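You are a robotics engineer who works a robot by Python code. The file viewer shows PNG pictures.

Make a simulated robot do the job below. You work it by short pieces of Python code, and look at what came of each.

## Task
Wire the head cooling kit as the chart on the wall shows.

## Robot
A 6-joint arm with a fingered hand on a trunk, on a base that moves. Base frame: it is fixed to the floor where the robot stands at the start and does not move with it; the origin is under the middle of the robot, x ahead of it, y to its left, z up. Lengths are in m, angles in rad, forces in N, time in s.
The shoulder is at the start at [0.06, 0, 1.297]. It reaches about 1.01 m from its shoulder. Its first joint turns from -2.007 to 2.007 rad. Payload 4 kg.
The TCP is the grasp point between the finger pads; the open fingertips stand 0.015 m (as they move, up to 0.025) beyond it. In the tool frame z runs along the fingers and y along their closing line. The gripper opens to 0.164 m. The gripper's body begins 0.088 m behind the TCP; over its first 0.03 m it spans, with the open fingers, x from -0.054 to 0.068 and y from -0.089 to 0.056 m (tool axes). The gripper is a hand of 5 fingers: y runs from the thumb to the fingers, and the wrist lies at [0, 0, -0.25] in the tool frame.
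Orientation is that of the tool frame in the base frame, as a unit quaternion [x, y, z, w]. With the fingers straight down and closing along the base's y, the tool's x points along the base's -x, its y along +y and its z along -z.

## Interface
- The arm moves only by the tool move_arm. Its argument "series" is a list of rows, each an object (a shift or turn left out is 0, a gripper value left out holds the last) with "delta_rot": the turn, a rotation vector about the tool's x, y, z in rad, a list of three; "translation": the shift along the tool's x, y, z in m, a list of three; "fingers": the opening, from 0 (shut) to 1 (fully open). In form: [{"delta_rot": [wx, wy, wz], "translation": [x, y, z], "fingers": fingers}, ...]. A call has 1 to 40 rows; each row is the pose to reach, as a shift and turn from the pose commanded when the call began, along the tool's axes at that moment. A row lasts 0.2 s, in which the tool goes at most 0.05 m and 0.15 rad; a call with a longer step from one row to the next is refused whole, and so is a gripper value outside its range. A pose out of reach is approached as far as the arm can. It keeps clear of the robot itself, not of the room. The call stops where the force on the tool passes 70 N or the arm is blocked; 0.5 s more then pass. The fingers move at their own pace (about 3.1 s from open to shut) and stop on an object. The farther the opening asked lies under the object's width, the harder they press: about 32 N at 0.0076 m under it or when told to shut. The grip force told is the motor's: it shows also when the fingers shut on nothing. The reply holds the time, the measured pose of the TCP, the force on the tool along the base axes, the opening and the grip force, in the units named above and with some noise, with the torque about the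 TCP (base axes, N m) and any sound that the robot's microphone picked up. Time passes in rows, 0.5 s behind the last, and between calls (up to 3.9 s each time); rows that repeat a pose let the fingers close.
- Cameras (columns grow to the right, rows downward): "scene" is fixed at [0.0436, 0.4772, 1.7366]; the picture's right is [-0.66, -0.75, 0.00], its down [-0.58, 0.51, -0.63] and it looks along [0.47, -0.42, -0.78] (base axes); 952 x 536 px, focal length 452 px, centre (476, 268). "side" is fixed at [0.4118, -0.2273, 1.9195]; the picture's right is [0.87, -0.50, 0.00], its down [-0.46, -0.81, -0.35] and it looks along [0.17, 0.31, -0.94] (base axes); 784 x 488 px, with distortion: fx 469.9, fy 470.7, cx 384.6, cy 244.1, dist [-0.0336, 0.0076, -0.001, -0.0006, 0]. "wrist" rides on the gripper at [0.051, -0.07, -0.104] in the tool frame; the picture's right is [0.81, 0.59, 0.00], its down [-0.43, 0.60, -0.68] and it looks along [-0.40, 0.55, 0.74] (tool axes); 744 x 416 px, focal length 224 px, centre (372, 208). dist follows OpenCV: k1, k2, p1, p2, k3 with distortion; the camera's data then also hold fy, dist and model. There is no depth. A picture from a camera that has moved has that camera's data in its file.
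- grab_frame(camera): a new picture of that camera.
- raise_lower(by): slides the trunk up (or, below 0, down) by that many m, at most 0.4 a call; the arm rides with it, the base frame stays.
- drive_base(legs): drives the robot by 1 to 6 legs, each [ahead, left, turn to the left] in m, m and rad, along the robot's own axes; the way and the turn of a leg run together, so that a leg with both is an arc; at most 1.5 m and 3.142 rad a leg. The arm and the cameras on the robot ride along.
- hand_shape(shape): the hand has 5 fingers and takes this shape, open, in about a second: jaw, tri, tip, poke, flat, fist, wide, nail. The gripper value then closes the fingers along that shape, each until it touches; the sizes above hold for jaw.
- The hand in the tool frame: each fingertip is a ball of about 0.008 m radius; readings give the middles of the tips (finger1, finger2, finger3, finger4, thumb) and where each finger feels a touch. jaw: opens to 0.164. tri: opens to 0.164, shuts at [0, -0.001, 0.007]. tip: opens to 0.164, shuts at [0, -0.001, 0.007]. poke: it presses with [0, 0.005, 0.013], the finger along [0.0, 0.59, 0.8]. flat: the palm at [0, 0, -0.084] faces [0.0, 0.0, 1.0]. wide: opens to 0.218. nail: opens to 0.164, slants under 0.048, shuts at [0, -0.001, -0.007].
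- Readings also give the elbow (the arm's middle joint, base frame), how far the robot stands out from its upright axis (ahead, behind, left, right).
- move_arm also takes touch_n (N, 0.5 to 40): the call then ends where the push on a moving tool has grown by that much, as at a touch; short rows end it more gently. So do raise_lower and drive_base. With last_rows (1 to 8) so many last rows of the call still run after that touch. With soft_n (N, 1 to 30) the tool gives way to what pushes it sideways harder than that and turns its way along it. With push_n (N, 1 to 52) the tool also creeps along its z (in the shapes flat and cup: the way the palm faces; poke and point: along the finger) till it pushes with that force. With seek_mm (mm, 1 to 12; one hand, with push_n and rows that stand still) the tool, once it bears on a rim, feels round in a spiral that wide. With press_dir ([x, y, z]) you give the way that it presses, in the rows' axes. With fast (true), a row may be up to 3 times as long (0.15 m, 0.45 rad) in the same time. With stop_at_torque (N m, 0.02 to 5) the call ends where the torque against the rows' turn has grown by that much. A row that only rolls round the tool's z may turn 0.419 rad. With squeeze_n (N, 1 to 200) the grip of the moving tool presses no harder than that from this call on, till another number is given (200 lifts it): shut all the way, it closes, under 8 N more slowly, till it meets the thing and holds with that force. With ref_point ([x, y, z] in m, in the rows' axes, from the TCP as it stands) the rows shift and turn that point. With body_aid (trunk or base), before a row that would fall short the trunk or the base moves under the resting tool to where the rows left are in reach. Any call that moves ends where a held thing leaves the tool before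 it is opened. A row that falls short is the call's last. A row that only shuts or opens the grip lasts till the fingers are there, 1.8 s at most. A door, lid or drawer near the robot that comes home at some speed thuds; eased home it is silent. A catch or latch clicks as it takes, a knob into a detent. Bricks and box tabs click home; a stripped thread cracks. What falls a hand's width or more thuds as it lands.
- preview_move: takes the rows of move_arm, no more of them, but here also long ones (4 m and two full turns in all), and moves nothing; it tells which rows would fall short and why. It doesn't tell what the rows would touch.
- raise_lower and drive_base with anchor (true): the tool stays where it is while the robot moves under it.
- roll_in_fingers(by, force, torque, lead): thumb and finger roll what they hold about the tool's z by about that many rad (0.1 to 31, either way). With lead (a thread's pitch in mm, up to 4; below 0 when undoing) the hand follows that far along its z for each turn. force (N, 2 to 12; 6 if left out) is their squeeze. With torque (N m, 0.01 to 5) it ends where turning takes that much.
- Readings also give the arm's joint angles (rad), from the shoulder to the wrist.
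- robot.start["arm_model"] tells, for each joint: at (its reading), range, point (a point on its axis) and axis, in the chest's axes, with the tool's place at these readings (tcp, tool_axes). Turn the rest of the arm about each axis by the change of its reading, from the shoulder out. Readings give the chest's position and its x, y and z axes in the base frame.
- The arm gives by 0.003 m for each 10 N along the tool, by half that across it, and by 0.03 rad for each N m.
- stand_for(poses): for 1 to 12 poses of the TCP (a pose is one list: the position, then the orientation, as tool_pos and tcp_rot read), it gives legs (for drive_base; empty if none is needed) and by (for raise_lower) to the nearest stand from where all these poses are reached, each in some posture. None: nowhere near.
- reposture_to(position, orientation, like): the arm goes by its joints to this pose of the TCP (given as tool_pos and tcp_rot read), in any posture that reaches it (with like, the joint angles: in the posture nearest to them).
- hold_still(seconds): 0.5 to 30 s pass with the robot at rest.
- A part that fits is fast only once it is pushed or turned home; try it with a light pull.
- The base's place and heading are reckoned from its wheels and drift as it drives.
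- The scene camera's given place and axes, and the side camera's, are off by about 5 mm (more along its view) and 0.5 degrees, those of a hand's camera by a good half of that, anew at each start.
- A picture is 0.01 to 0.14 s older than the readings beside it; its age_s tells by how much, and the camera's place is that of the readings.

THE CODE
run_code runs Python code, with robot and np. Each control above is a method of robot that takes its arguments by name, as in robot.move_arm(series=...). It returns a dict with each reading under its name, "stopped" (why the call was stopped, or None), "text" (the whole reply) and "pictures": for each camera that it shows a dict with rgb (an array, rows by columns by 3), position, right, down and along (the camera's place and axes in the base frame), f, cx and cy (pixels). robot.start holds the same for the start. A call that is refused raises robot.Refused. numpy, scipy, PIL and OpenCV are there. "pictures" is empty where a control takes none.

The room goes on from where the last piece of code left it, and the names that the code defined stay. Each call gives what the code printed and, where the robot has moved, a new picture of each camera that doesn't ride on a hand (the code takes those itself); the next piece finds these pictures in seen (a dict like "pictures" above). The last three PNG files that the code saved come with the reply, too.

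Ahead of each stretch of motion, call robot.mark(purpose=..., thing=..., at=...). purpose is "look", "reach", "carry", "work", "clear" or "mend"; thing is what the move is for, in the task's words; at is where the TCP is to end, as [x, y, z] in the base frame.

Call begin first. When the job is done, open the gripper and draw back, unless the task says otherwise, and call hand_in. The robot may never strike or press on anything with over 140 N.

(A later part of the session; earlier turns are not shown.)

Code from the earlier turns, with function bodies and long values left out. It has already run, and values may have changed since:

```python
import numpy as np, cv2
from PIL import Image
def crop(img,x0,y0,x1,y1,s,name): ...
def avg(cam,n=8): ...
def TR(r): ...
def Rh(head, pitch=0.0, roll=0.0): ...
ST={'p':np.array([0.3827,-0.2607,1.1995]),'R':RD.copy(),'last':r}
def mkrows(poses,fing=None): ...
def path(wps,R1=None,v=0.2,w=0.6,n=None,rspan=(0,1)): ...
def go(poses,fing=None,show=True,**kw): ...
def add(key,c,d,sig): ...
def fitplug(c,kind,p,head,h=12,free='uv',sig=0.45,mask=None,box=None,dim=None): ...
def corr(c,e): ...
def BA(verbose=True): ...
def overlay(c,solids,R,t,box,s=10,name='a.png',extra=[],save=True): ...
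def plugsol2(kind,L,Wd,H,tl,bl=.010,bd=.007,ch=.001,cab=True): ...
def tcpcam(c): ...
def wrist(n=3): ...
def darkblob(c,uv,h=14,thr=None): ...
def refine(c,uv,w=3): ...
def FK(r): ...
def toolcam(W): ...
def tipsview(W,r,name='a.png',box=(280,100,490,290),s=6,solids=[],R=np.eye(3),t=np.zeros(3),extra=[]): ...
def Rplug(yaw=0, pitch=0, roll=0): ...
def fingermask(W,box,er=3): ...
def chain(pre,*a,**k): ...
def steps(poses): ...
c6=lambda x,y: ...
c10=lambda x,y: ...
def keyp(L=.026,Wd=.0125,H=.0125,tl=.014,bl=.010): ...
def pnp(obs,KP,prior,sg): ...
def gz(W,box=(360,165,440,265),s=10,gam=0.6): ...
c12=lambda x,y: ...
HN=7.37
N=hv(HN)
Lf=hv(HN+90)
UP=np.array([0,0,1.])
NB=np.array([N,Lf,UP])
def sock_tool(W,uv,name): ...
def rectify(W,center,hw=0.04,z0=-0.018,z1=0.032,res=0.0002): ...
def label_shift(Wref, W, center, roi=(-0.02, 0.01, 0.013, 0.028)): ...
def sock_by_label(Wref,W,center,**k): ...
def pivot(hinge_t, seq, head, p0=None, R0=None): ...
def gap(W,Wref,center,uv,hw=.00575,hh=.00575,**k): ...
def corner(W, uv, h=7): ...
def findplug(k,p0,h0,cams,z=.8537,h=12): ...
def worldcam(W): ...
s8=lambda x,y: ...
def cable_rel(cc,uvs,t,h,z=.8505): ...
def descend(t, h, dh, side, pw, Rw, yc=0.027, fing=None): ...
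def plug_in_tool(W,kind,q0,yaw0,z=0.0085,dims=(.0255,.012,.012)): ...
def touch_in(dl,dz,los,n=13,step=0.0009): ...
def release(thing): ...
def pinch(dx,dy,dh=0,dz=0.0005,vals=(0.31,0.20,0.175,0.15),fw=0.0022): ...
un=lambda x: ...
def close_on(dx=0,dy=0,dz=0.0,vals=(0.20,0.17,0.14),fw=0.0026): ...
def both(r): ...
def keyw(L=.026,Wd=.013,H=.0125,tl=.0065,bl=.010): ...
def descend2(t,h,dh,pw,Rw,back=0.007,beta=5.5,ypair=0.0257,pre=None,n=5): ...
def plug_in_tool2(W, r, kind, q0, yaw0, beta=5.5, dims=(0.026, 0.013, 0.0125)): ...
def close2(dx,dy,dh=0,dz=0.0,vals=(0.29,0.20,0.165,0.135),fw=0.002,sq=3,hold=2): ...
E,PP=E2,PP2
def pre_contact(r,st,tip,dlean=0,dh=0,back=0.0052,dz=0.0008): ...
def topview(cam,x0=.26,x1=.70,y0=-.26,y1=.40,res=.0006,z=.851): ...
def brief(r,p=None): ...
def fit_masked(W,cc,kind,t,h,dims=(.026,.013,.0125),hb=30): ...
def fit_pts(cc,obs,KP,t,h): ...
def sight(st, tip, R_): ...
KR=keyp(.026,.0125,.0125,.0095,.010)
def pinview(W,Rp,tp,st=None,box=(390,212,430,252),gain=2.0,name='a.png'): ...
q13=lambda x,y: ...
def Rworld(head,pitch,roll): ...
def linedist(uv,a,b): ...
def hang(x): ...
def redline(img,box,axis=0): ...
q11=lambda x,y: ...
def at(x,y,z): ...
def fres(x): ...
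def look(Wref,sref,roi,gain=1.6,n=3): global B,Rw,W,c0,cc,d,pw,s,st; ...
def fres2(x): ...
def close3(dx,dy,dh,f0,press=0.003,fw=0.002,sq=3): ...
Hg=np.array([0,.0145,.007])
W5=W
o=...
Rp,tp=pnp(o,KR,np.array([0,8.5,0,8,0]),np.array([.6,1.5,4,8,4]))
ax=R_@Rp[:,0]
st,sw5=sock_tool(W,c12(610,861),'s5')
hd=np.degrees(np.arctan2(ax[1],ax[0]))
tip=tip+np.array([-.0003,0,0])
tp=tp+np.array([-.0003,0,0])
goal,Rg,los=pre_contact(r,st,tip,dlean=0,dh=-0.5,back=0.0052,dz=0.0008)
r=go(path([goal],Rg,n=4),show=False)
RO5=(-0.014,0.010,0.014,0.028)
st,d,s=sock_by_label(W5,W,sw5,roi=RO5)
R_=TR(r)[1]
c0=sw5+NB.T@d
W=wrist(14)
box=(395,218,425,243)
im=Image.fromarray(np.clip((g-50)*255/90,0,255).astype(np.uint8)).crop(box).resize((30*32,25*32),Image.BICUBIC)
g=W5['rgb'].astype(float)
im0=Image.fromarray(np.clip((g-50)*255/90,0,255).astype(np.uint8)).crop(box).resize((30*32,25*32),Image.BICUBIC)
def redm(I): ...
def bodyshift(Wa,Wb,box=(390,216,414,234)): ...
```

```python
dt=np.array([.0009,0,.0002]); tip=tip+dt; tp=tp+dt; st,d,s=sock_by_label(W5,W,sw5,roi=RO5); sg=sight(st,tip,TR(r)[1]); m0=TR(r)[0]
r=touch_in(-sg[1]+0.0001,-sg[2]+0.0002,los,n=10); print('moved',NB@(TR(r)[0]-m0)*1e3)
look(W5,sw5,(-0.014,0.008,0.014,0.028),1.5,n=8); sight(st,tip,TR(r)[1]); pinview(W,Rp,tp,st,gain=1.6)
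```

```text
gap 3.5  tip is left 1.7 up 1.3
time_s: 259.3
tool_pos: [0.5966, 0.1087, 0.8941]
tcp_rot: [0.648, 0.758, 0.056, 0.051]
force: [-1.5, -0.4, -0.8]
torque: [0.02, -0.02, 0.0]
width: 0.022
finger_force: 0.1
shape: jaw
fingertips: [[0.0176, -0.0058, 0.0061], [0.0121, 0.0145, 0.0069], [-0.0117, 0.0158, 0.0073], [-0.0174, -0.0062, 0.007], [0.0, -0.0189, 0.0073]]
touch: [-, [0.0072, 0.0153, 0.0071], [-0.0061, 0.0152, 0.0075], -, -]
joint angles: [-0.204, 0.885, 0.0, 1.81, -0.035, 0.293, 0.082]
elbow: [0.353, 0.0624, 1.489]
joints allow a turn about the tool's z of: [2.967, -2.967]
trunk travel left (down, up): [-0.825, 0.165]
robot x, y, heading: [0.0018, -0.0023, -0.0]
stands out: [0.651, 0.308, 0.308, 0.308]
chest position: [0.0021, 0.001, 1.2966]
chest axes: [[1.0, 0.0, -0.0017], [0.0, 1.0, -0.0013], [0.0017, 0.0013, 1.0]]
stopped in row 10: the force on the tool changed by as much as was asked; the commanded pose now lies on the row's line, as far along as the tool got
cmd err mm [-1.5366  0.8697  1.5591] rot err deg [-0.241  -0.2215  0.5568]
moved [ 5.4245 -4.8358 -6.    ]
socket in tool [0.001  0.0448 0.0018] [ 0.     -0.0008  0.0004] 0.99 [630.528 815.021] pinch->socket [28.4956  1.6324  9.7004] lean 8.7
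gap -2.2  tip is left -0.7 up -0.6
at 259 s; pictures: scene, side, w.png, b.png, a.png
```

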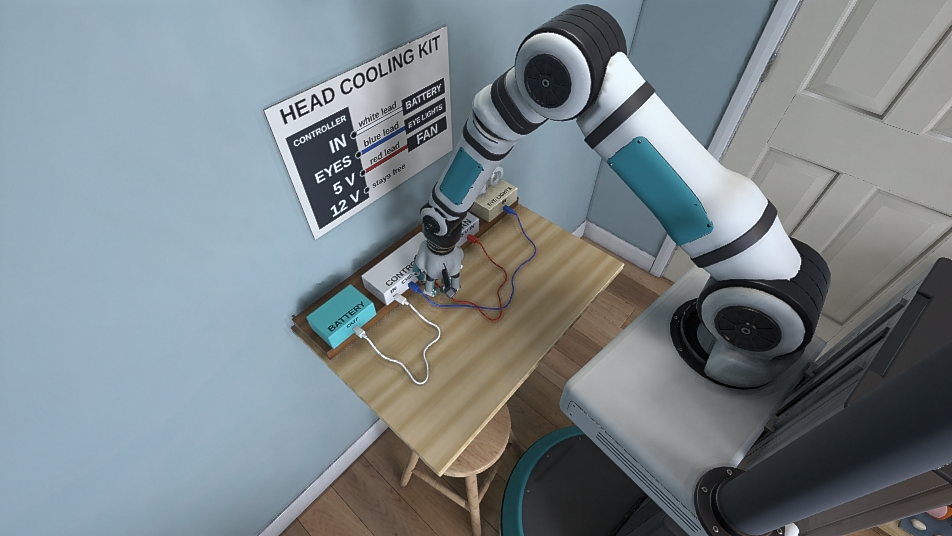

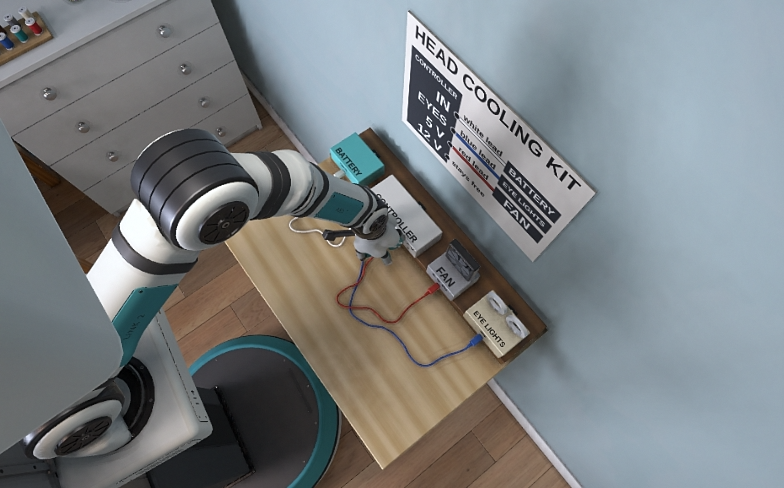

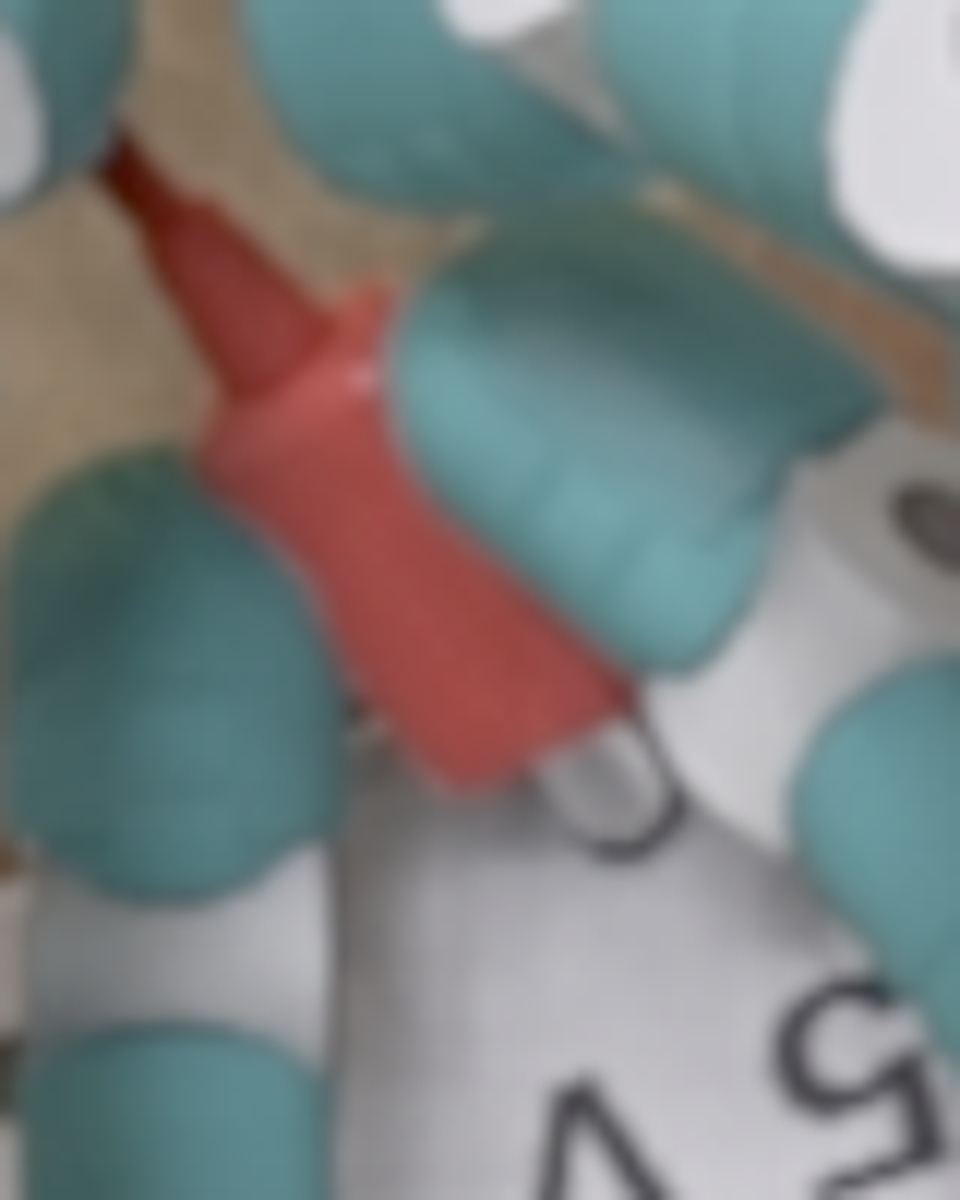

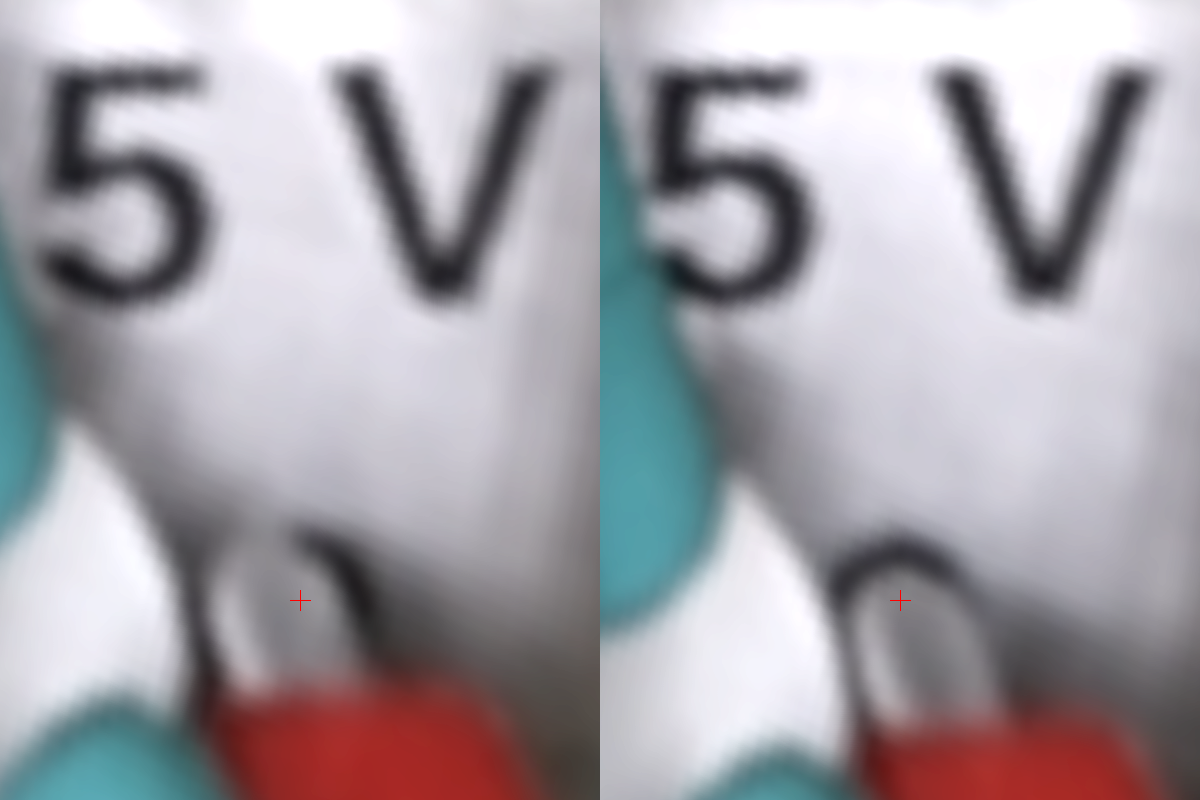

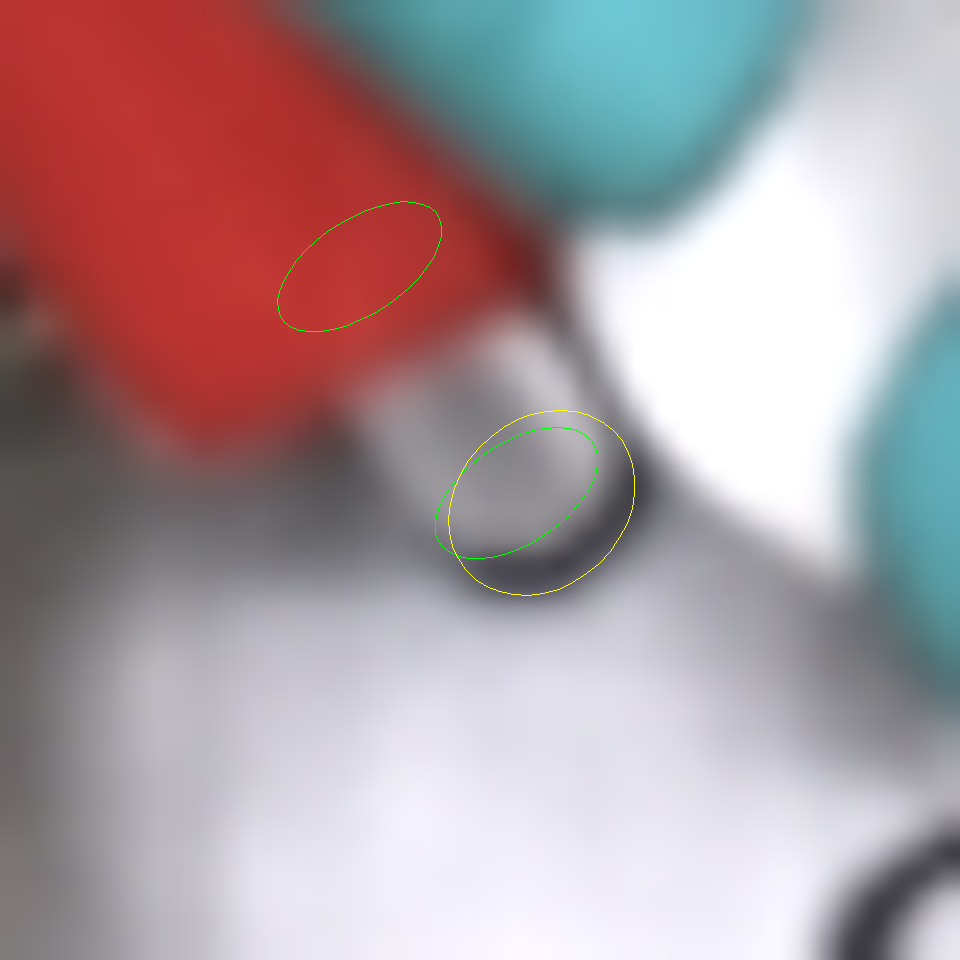

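```python
robot.mark(purpose='work',thing='red plug into controller 5 V',at=(ST['p']+0.010*N+0.011*UP).tolist())
m0=TR(r)[0]
seq=[(0.9,0.7,0.3),(1.4,2.2,0.8),(1.6,4.0,1.3),(1.7,5.8,1.8),(1.9,7.6,2.3),(2.2,9.4,2.8),(2.6,11.1,3.3),(3.2,12.7,3.8),(3.9,14.0,4.2),(4.7,14.9,4.5)]
poses=[(p+min(1,(i+1)/5)*0.0014*Lf,R) for i,(p,R) in enumerate(pivot(Hg,seq,HN))]
r=go(poses,touch_n=12,show=False); brief(r); print('moved',NB@(TR(r)[0]-m0)*1e3,r['torque'],r['width'],r['finger_force'],r['joint angles']); look(W5,sw5,(-0.014,0.003,0.014,0.028),1.5,n=4)
```

```text
None | heard None | F [-4.7 -0.2 -2.6] | tips [[0.0121, 0.0145, 0.0069], [-0.0129, 0.0142, 0.0076]] | touch [None, [0.0064, 0.0148, 0.0072], [-0.0077, 0.0144, 0.0072], None, None] | pos [0.5985, 0.1103, 0.9051]
moved [ 2.0895  1.3431 11.    ] [-0.06, 0.08, 0.01] 0.023 0.1 [-0.208, 0.843, 0.0, 1.871, -0.072, 0.201, 0.129]
socket in tool [0.0001 0.0394 0.0161] [ 0.     -0.0006  0.    ] 0.99 [543.4672 599.3667] pinch->socket [26.3704  0.9092 -3.0738] lean 12.8
at 262 s; pictures: scene, side, w.png, b.png
```

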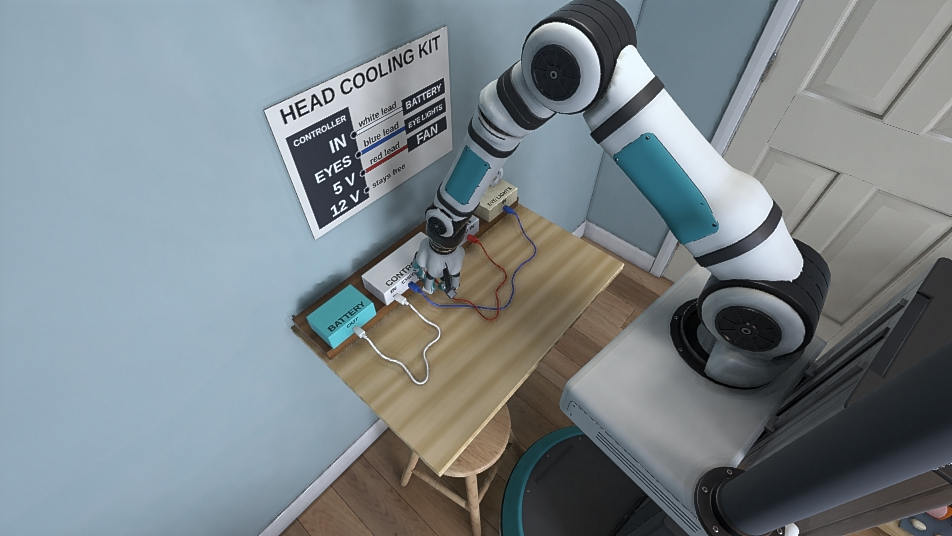

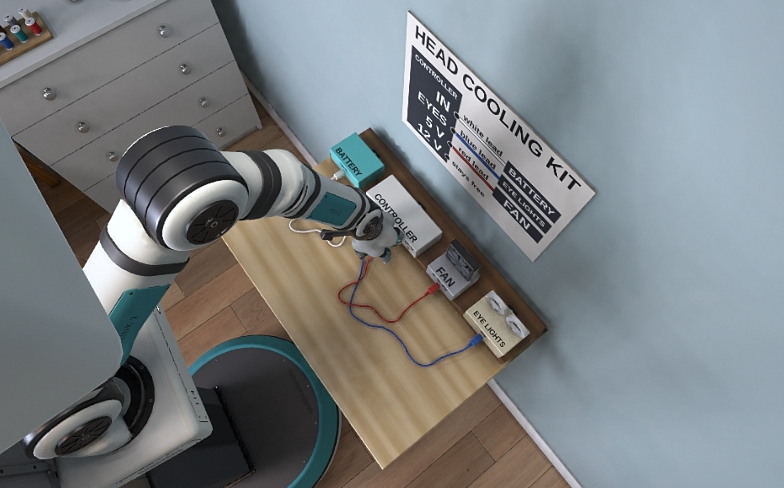

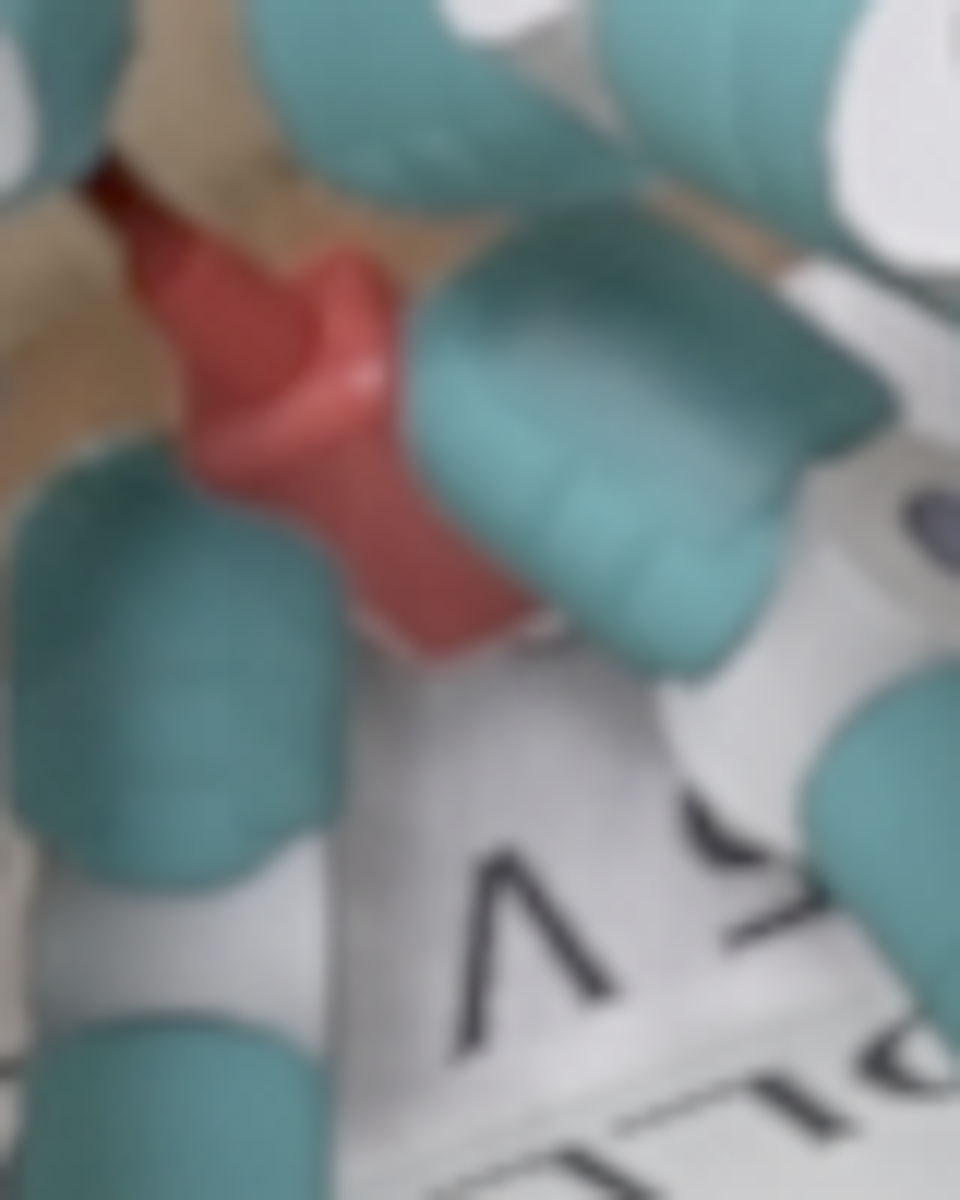

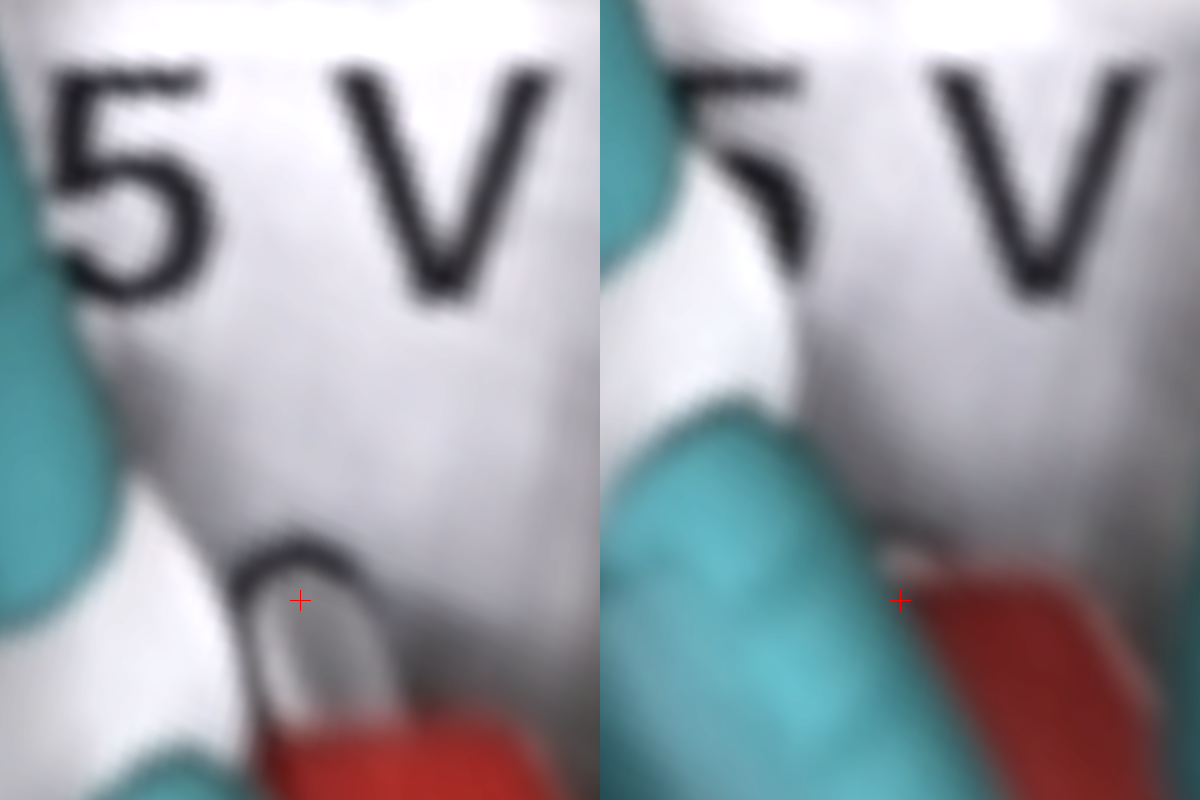

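```python
m0=TR(r)[0]
poses=pivot(Hg,[(1.3,0.7,0.7),(2.8,1.1,1.4),(4.4,1.1,2.1),(6,1.0,2.8),(7.6,0.8,3.4),(9.2,0.7,3.9),(10.4,0.6,4.2),(11.4,0.6,4.3)],HN,p0=ST['p']+0.0005*Lf)
r=go(poses,touch_n=15,show=False); brief(r); err=NB@(TR(r)[0]-poses[-1][0])*1e3; print('moved',NB@(TR(r)[0]-m0)*1e3,r['torque'],err,r['joint angles']); look(W5,sw5,(-0.014,0.001,0.014,0.028),1.5,n=4)
```

```text
None | heard snap | F [-12.7   0.5  -3.5] | tips [[0.0122, 0.0143, 0.006], [-0.0119, 0.0148, 0.0059]] | touch [None, [0.0067, 0.0142, 0.0064], [-0.0068, 0.0136, 0.007], None, None] | pos [0.6049, 0.1113, 0.9057]
moved [6.4754 0.1708 0.6   ] [-0.01, 0.18, -0.01] [-6.9848 -0.3862 -1.4919] [-0.208, 0.846, 0.0, 1.892, -0.162, 0.115, 0.22]
socket in tool [-0.0003  0.0321  0.0168] [ 0.     -0.0014  0.0006] 0.99 [476.9487 523.9889] pinch->socket [19.9524 -0.1157 -5.425 ] lean 16.5
at 268 s; pictures: scene, side, w.png, b.png
```

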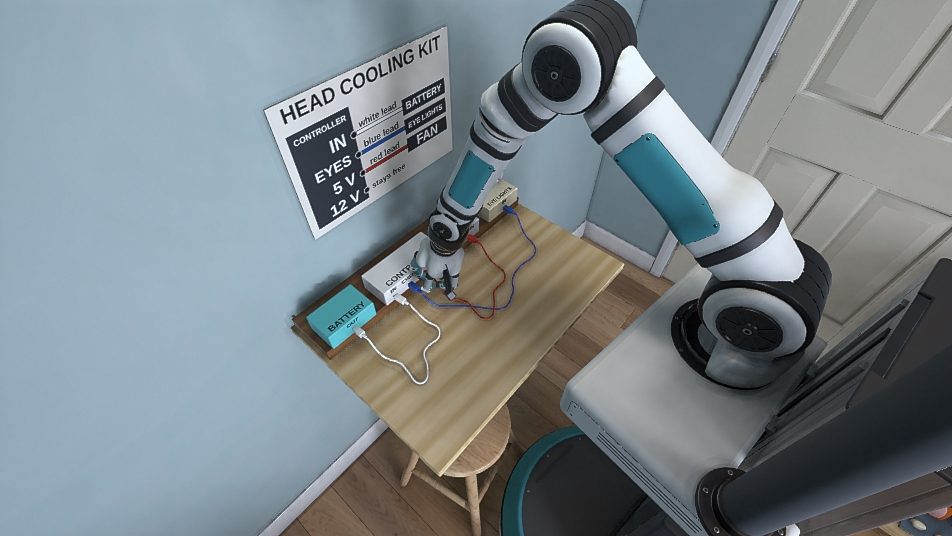

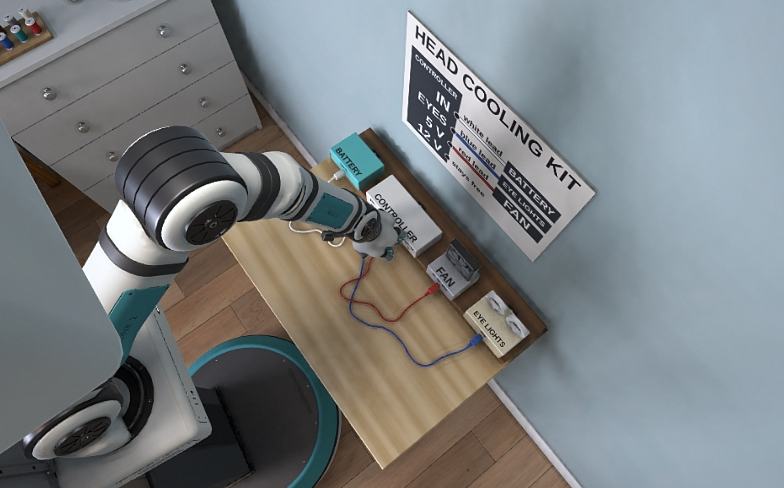

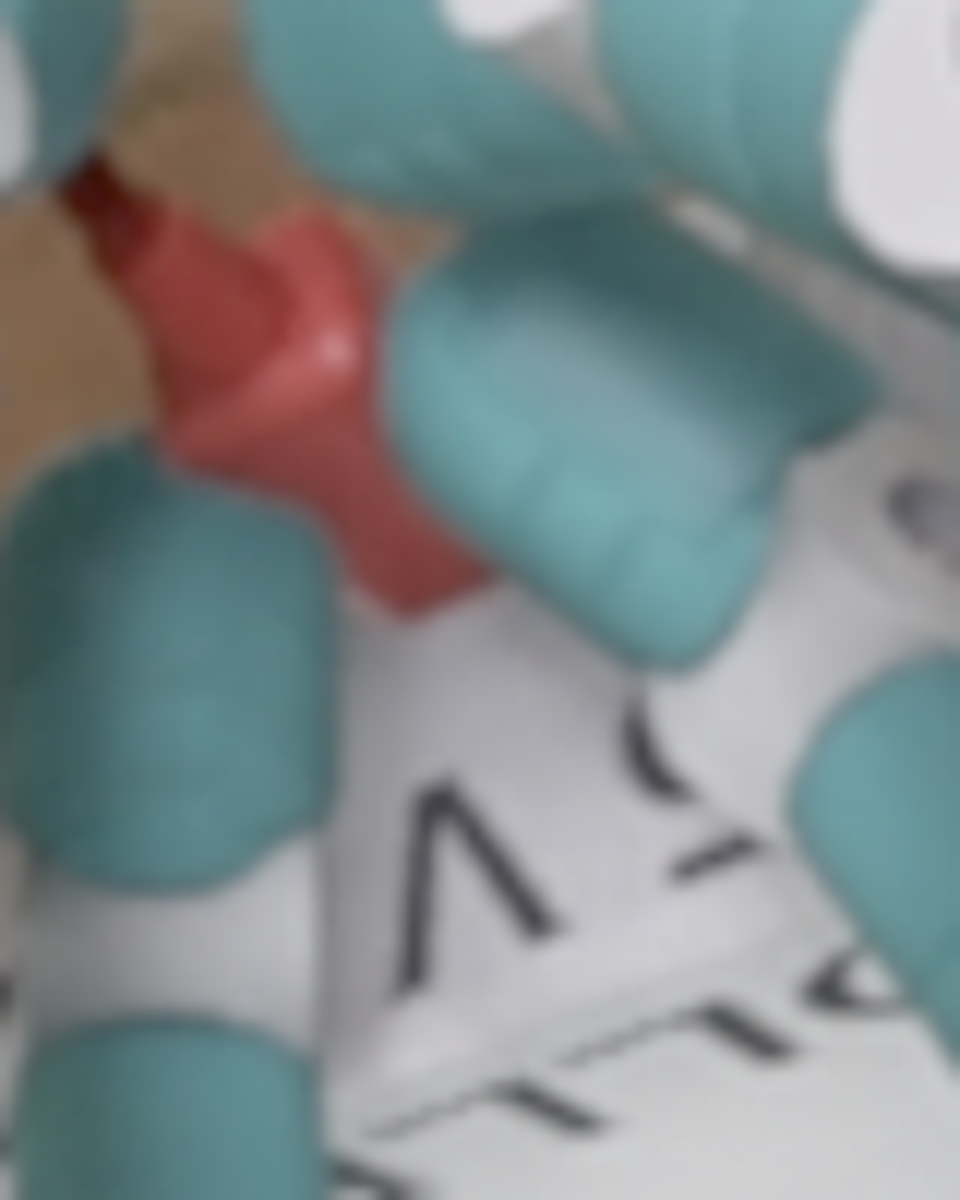

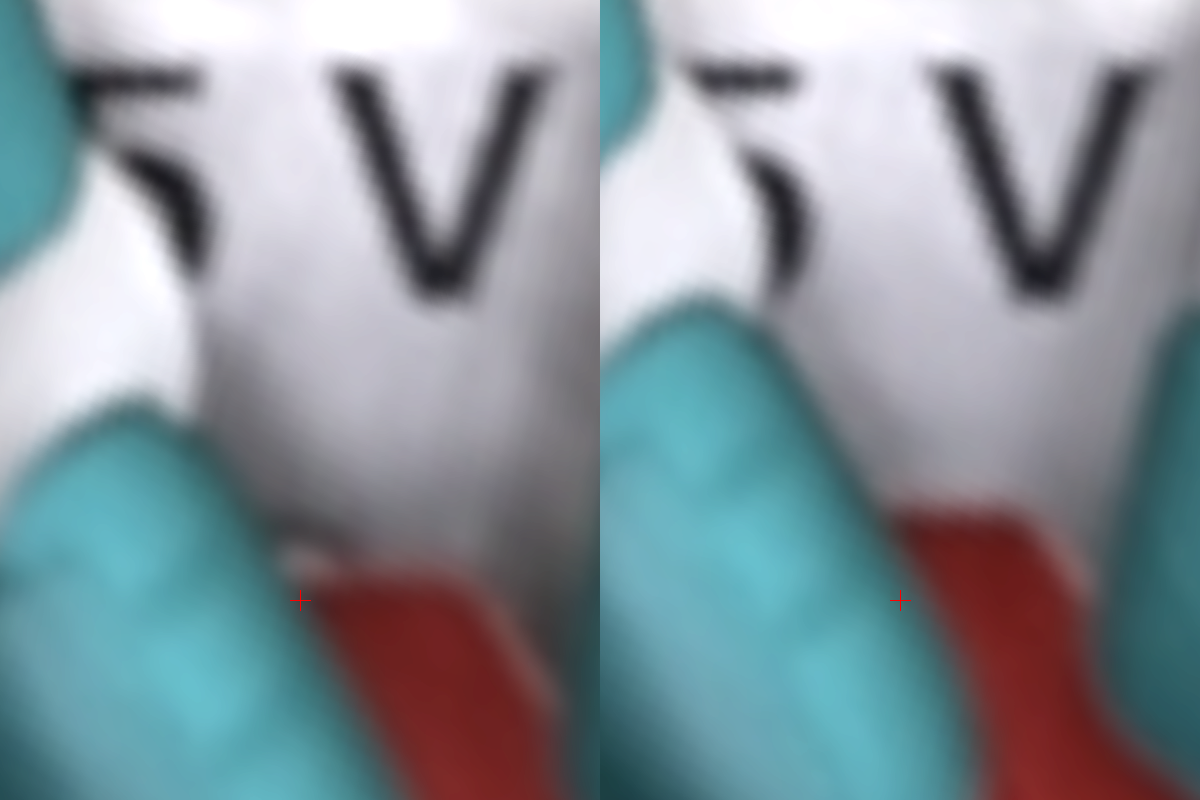

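```python
robot.mark(purpose='work',thing='red plug in controller 5 V: light pull',at=(ST['p']-0.016*N-0.003*UP).tolist())
r=go(pivot(Hg,[(-3.5,-0.7,0),(-8,-1.6,0),(-12.5,-2.4,0),(-15,-2.8,0),(-16,-2.8,0)],HN),show=False); brief(r); look(W5,sw5,(-0.014,0.001,0.014,0.028),1.5,n=4)
```

```text
None | heard None | F [ 3.7  0.8 -0.4] | tips [[0.0126, 0.0211, 0.0087], [-0.0122, 0.0211, 0.008]] | touch [None, [0.0068, 0.0207, 0.0079], [-0.0078, 0.0214, 0.0084], None, None] | pos [0.5984, 0.1098, 0.9037]
socket in tool [-0.0009  0.0405  0.0191] [-0.      0.0006  0.    ] 0.98 [533.2971 582.6599] pinch->socket [21.7596 -0.7053 -4.4248] lean 17.5
at 269 s; pictures: scene, side, w.png, b.png
```

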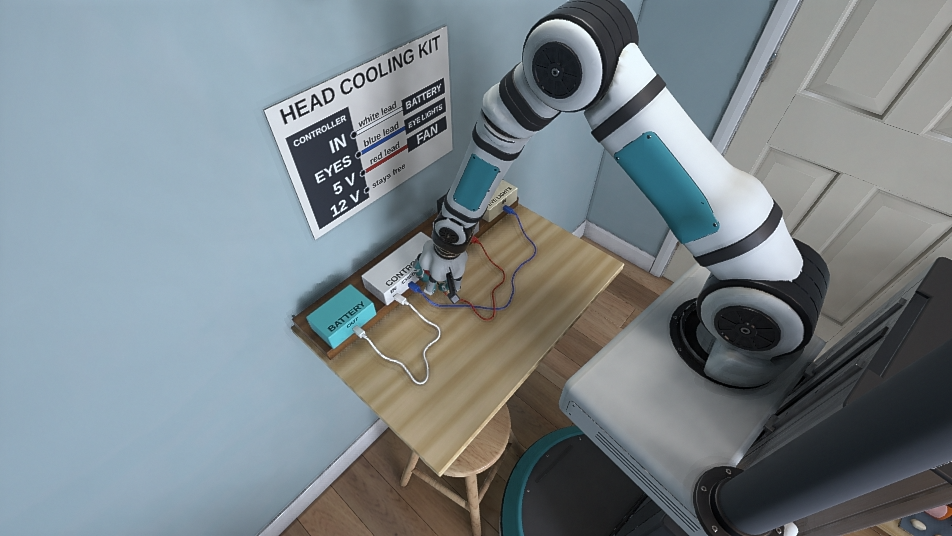

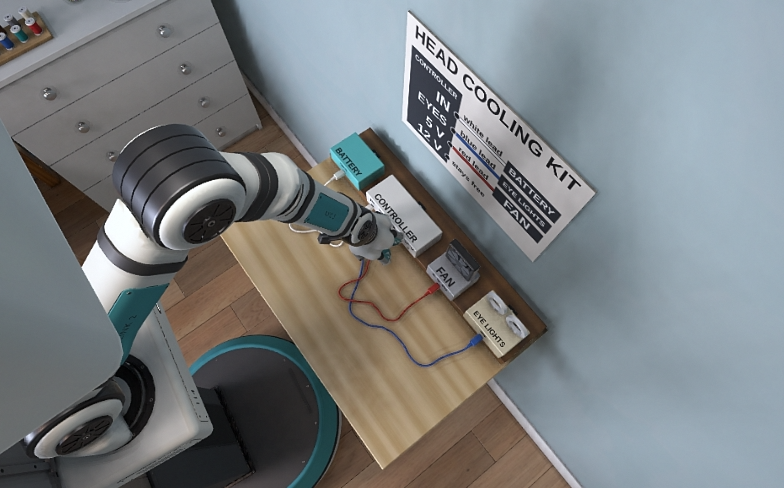

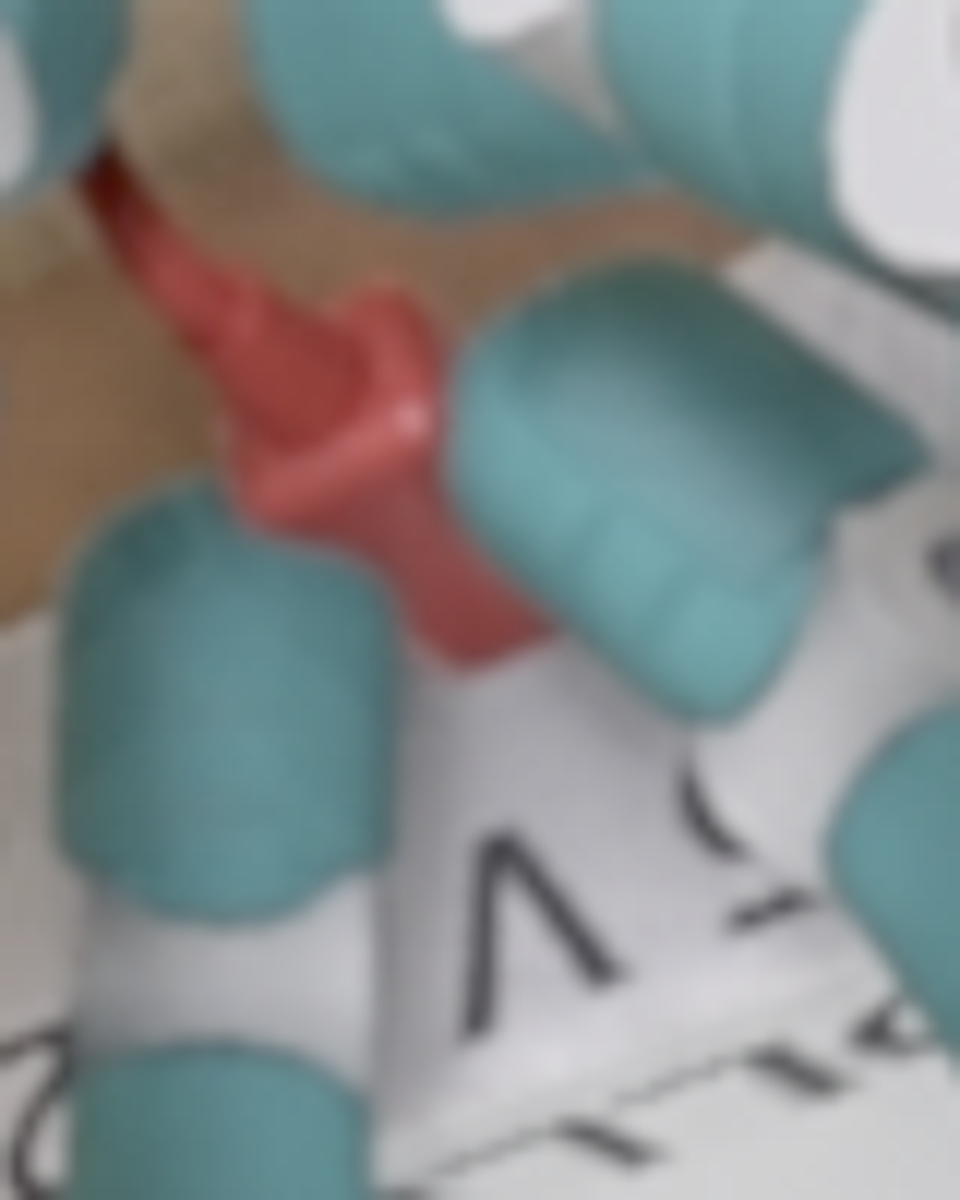

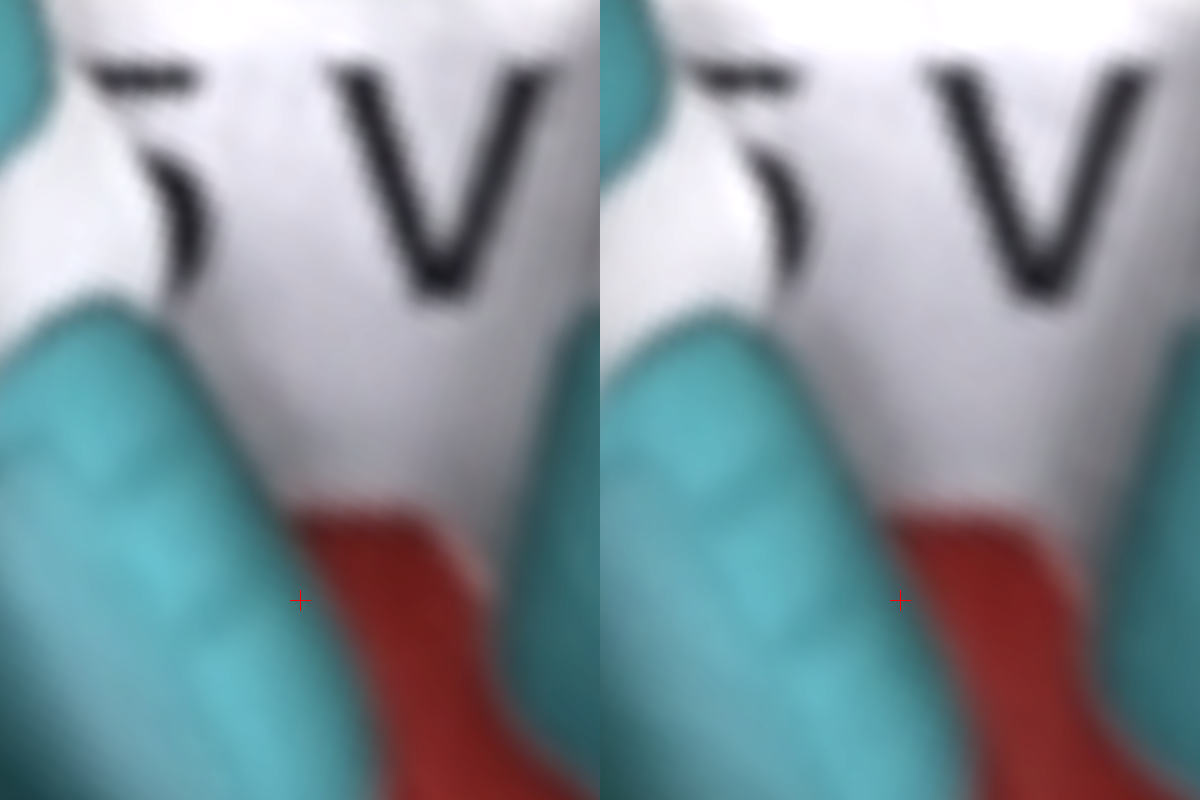

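```python
import inspect
up1=release('red plug in controller 5 V')
print(ST['last']['text'])
w=avg('wrist',4); Image.fromarray(w['rgb']).resize((1488,832),Image.LANCZOS).save('w.png')
```

```text
None None [0.3, -0.1, -0.5]
time_s: 271.1
tool_pos: [0.5841, 0.1099, 0.9325]
tcp_rot: [0.645, 0.749, 0.114, 0.099]
force: [0.3, -0.1, -0.5]
torque: [0.0, 0.02, -0.01]
width: 0.0459
finger_force: 0.1
shape: jaw
fingertips: [[0.0289, -0.0092, 0.0055], [0.0124, 0.026, 0.0042], [-0.0129, 0.0265, 0.0058], [-0.0291, -0.0099, 0.0059], [0.0001, -0.0304, 0.0058]]
joint angles: [-0.215, 0.744, 0.0, 2.002, -0.22, 0.093, 0.283]
elbow: [0.3198, 0.059, 1.5298]
joints allow a turn about the tool's z of: [2.793, -3.491]
trunk travel left (down, up): [-0.825, 0.165]
robot x, y, heading: [0.0017, -0.0023, -0.0]
stands out: [0.641, 0.308, 0.308, 0.308]
chest position: [0.0023, 0.0019, 1.2968]
chest axes: [[1.0, 0.0, -0.0016], [0.0, 1.0, -0.0012], [0.0016, 0.0012, 1.0]]
at 271 s; pictures: scene, side, w.png
```

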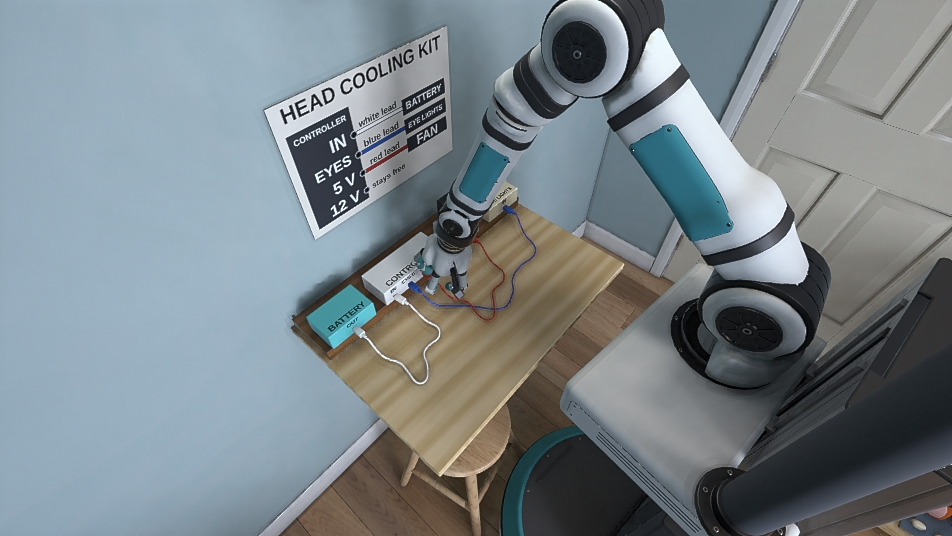

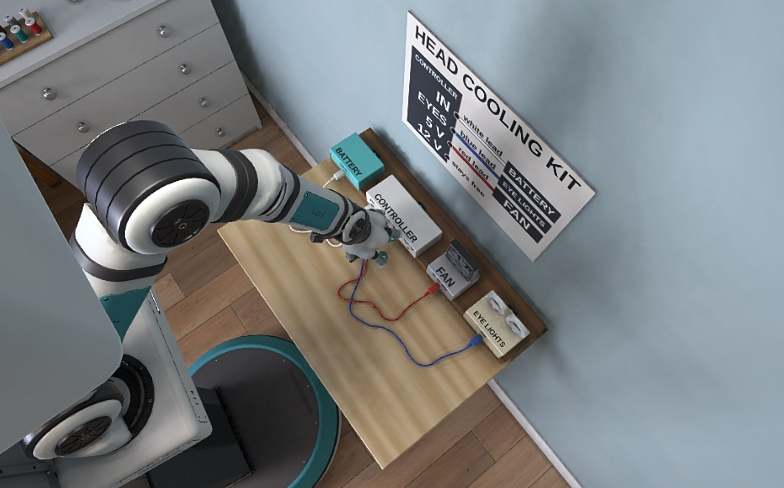

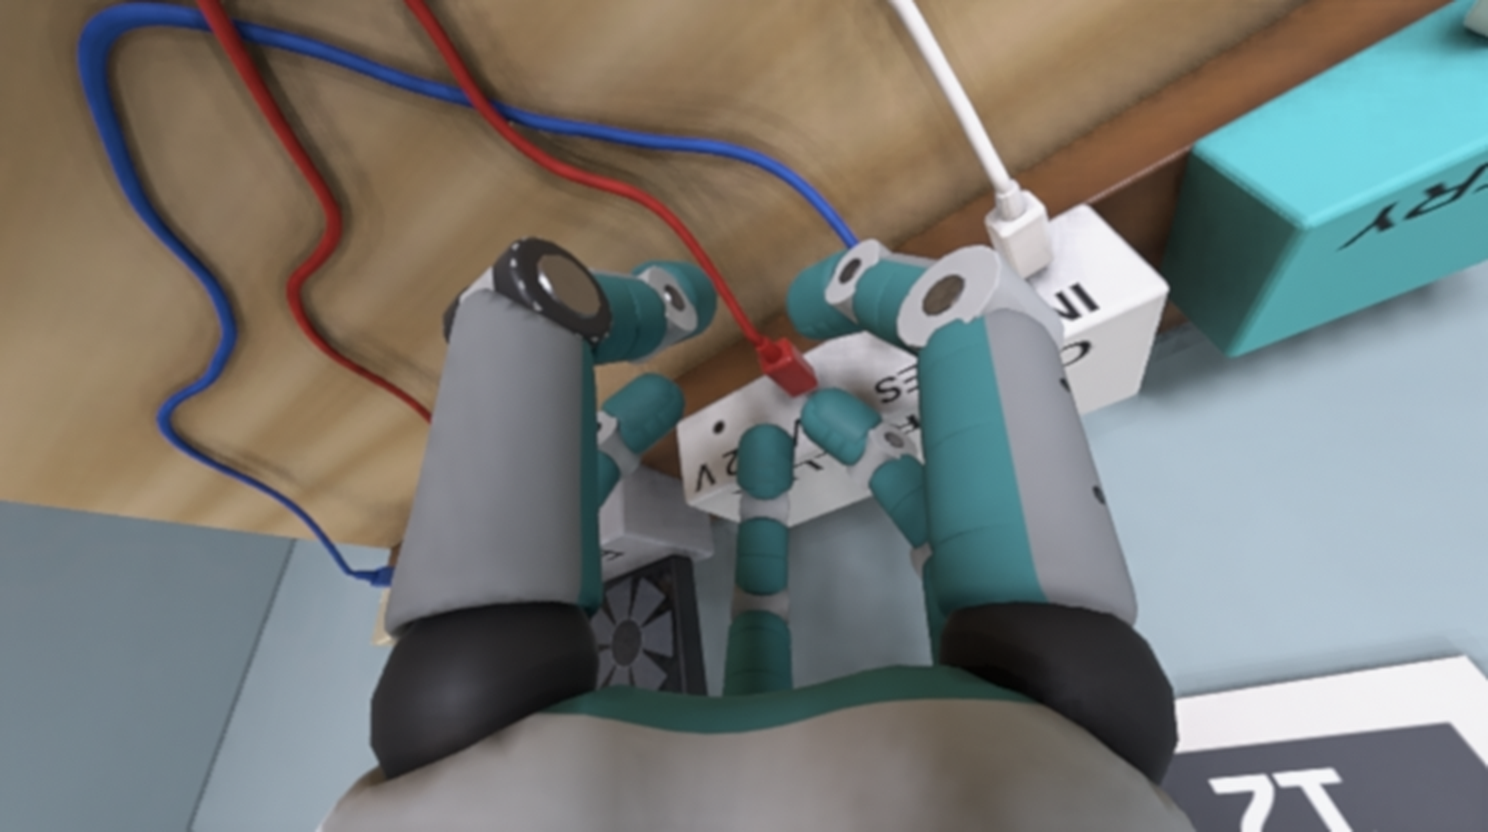

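```python
end=np.array([0.44,0.09,1.07])
ps=path([up1-0.04*N+0.035*UP,end],Rh(HN,0),n=12,rspan=(0.15,1))
fing=[0.28]*3+list(np.linspace(0.36,1.0,9))
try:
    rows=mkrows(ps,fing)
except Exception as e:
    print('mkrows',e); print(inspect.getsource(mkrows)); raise
pv=robot.preview_move(series=rows); print(pv['text'])
```

```text
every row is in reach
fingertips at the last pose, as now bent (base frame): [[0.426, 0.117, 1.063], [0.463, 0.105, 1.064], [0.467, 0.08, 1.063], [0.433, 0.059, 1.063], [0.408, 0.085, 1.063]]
at 271 s; pictures: scene, side
```

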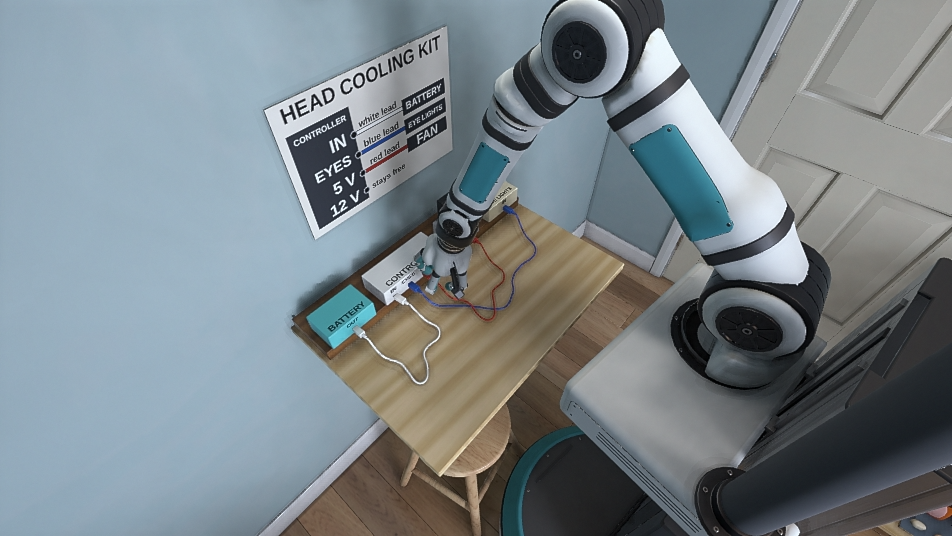

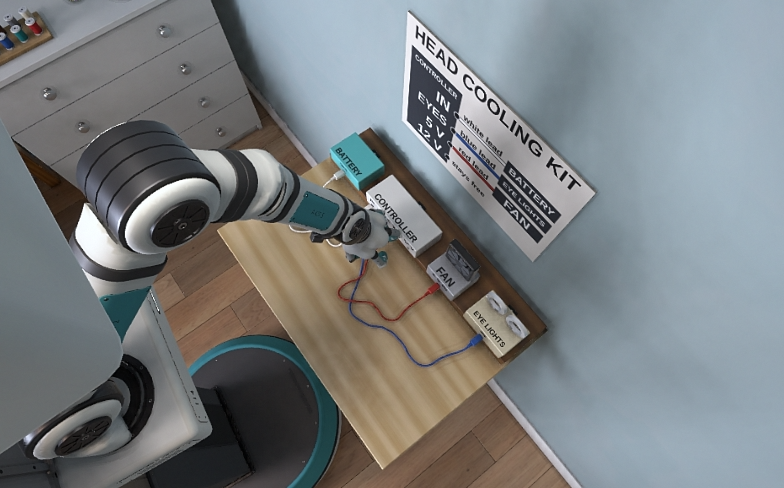

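```python
robot.mark(purpose='clear',thing='head cooling kit',at=end.tolist())
r=go(ps,fing)
sc=avg('scene',10); sd=avg('side',10); w=avg('wrist',6)
crop(sc['rgb'],280,160,560,400,5,'a.png')
crop(sd['rgb'],290,110,560,390,5,'b.png')
Image.fromarray(w['rgb']).resize((1488,832),Image.LANCZOS).save('w.png')
```

```text
time_s: 274.0
tool_pos: [0.4394, 0.0884, 1.0704]
tcp_rot: [0.658, 0.753, 0.004, 0.002]
force: [0.2, 0.1, 0.3]
torque: [0.0, -0.03, 0.0]
width: 0.095
finger_force: 0.0
shape: jaw
fingertips: [[0.0526, -0.0173, 0.0066], [0.0319, 0.0435, 0.0066], [-0.0327, 0.0451, 0.0067], [-0.0525, -0.0177, 0.0069], [-0.0005, -0.0555, 0.0071]]
joint angles: [-0.227, 0.241, 0.0, 2.29, 0.002, 0.599, 0.091]
elbow: [0.1804, 0.0281, 1.6314]
joints allow a turn about the tool's z of: [2.793, -2.967]
trunk travel left (down, up): [-0.825, 0.165]
robot x, y, heading: [0.0018, -0.0023, -0.0]
stands out: [0.519, 0.308, 0.308, 0.308]
chest position: [0.0013, 0.002, 1.2964]
chest axes: [[1.0, 0.0, -0.001], [0.0, 1.0, -0.0011], [0.001, 0.0011, 1.0]]
cmd err mm [-0.6 -1.6  0.4] rot err deg [ 0.193  -0.4748  0.3336]
at 275 s; pictures: scene, side, a.png, b.png, w.png
```

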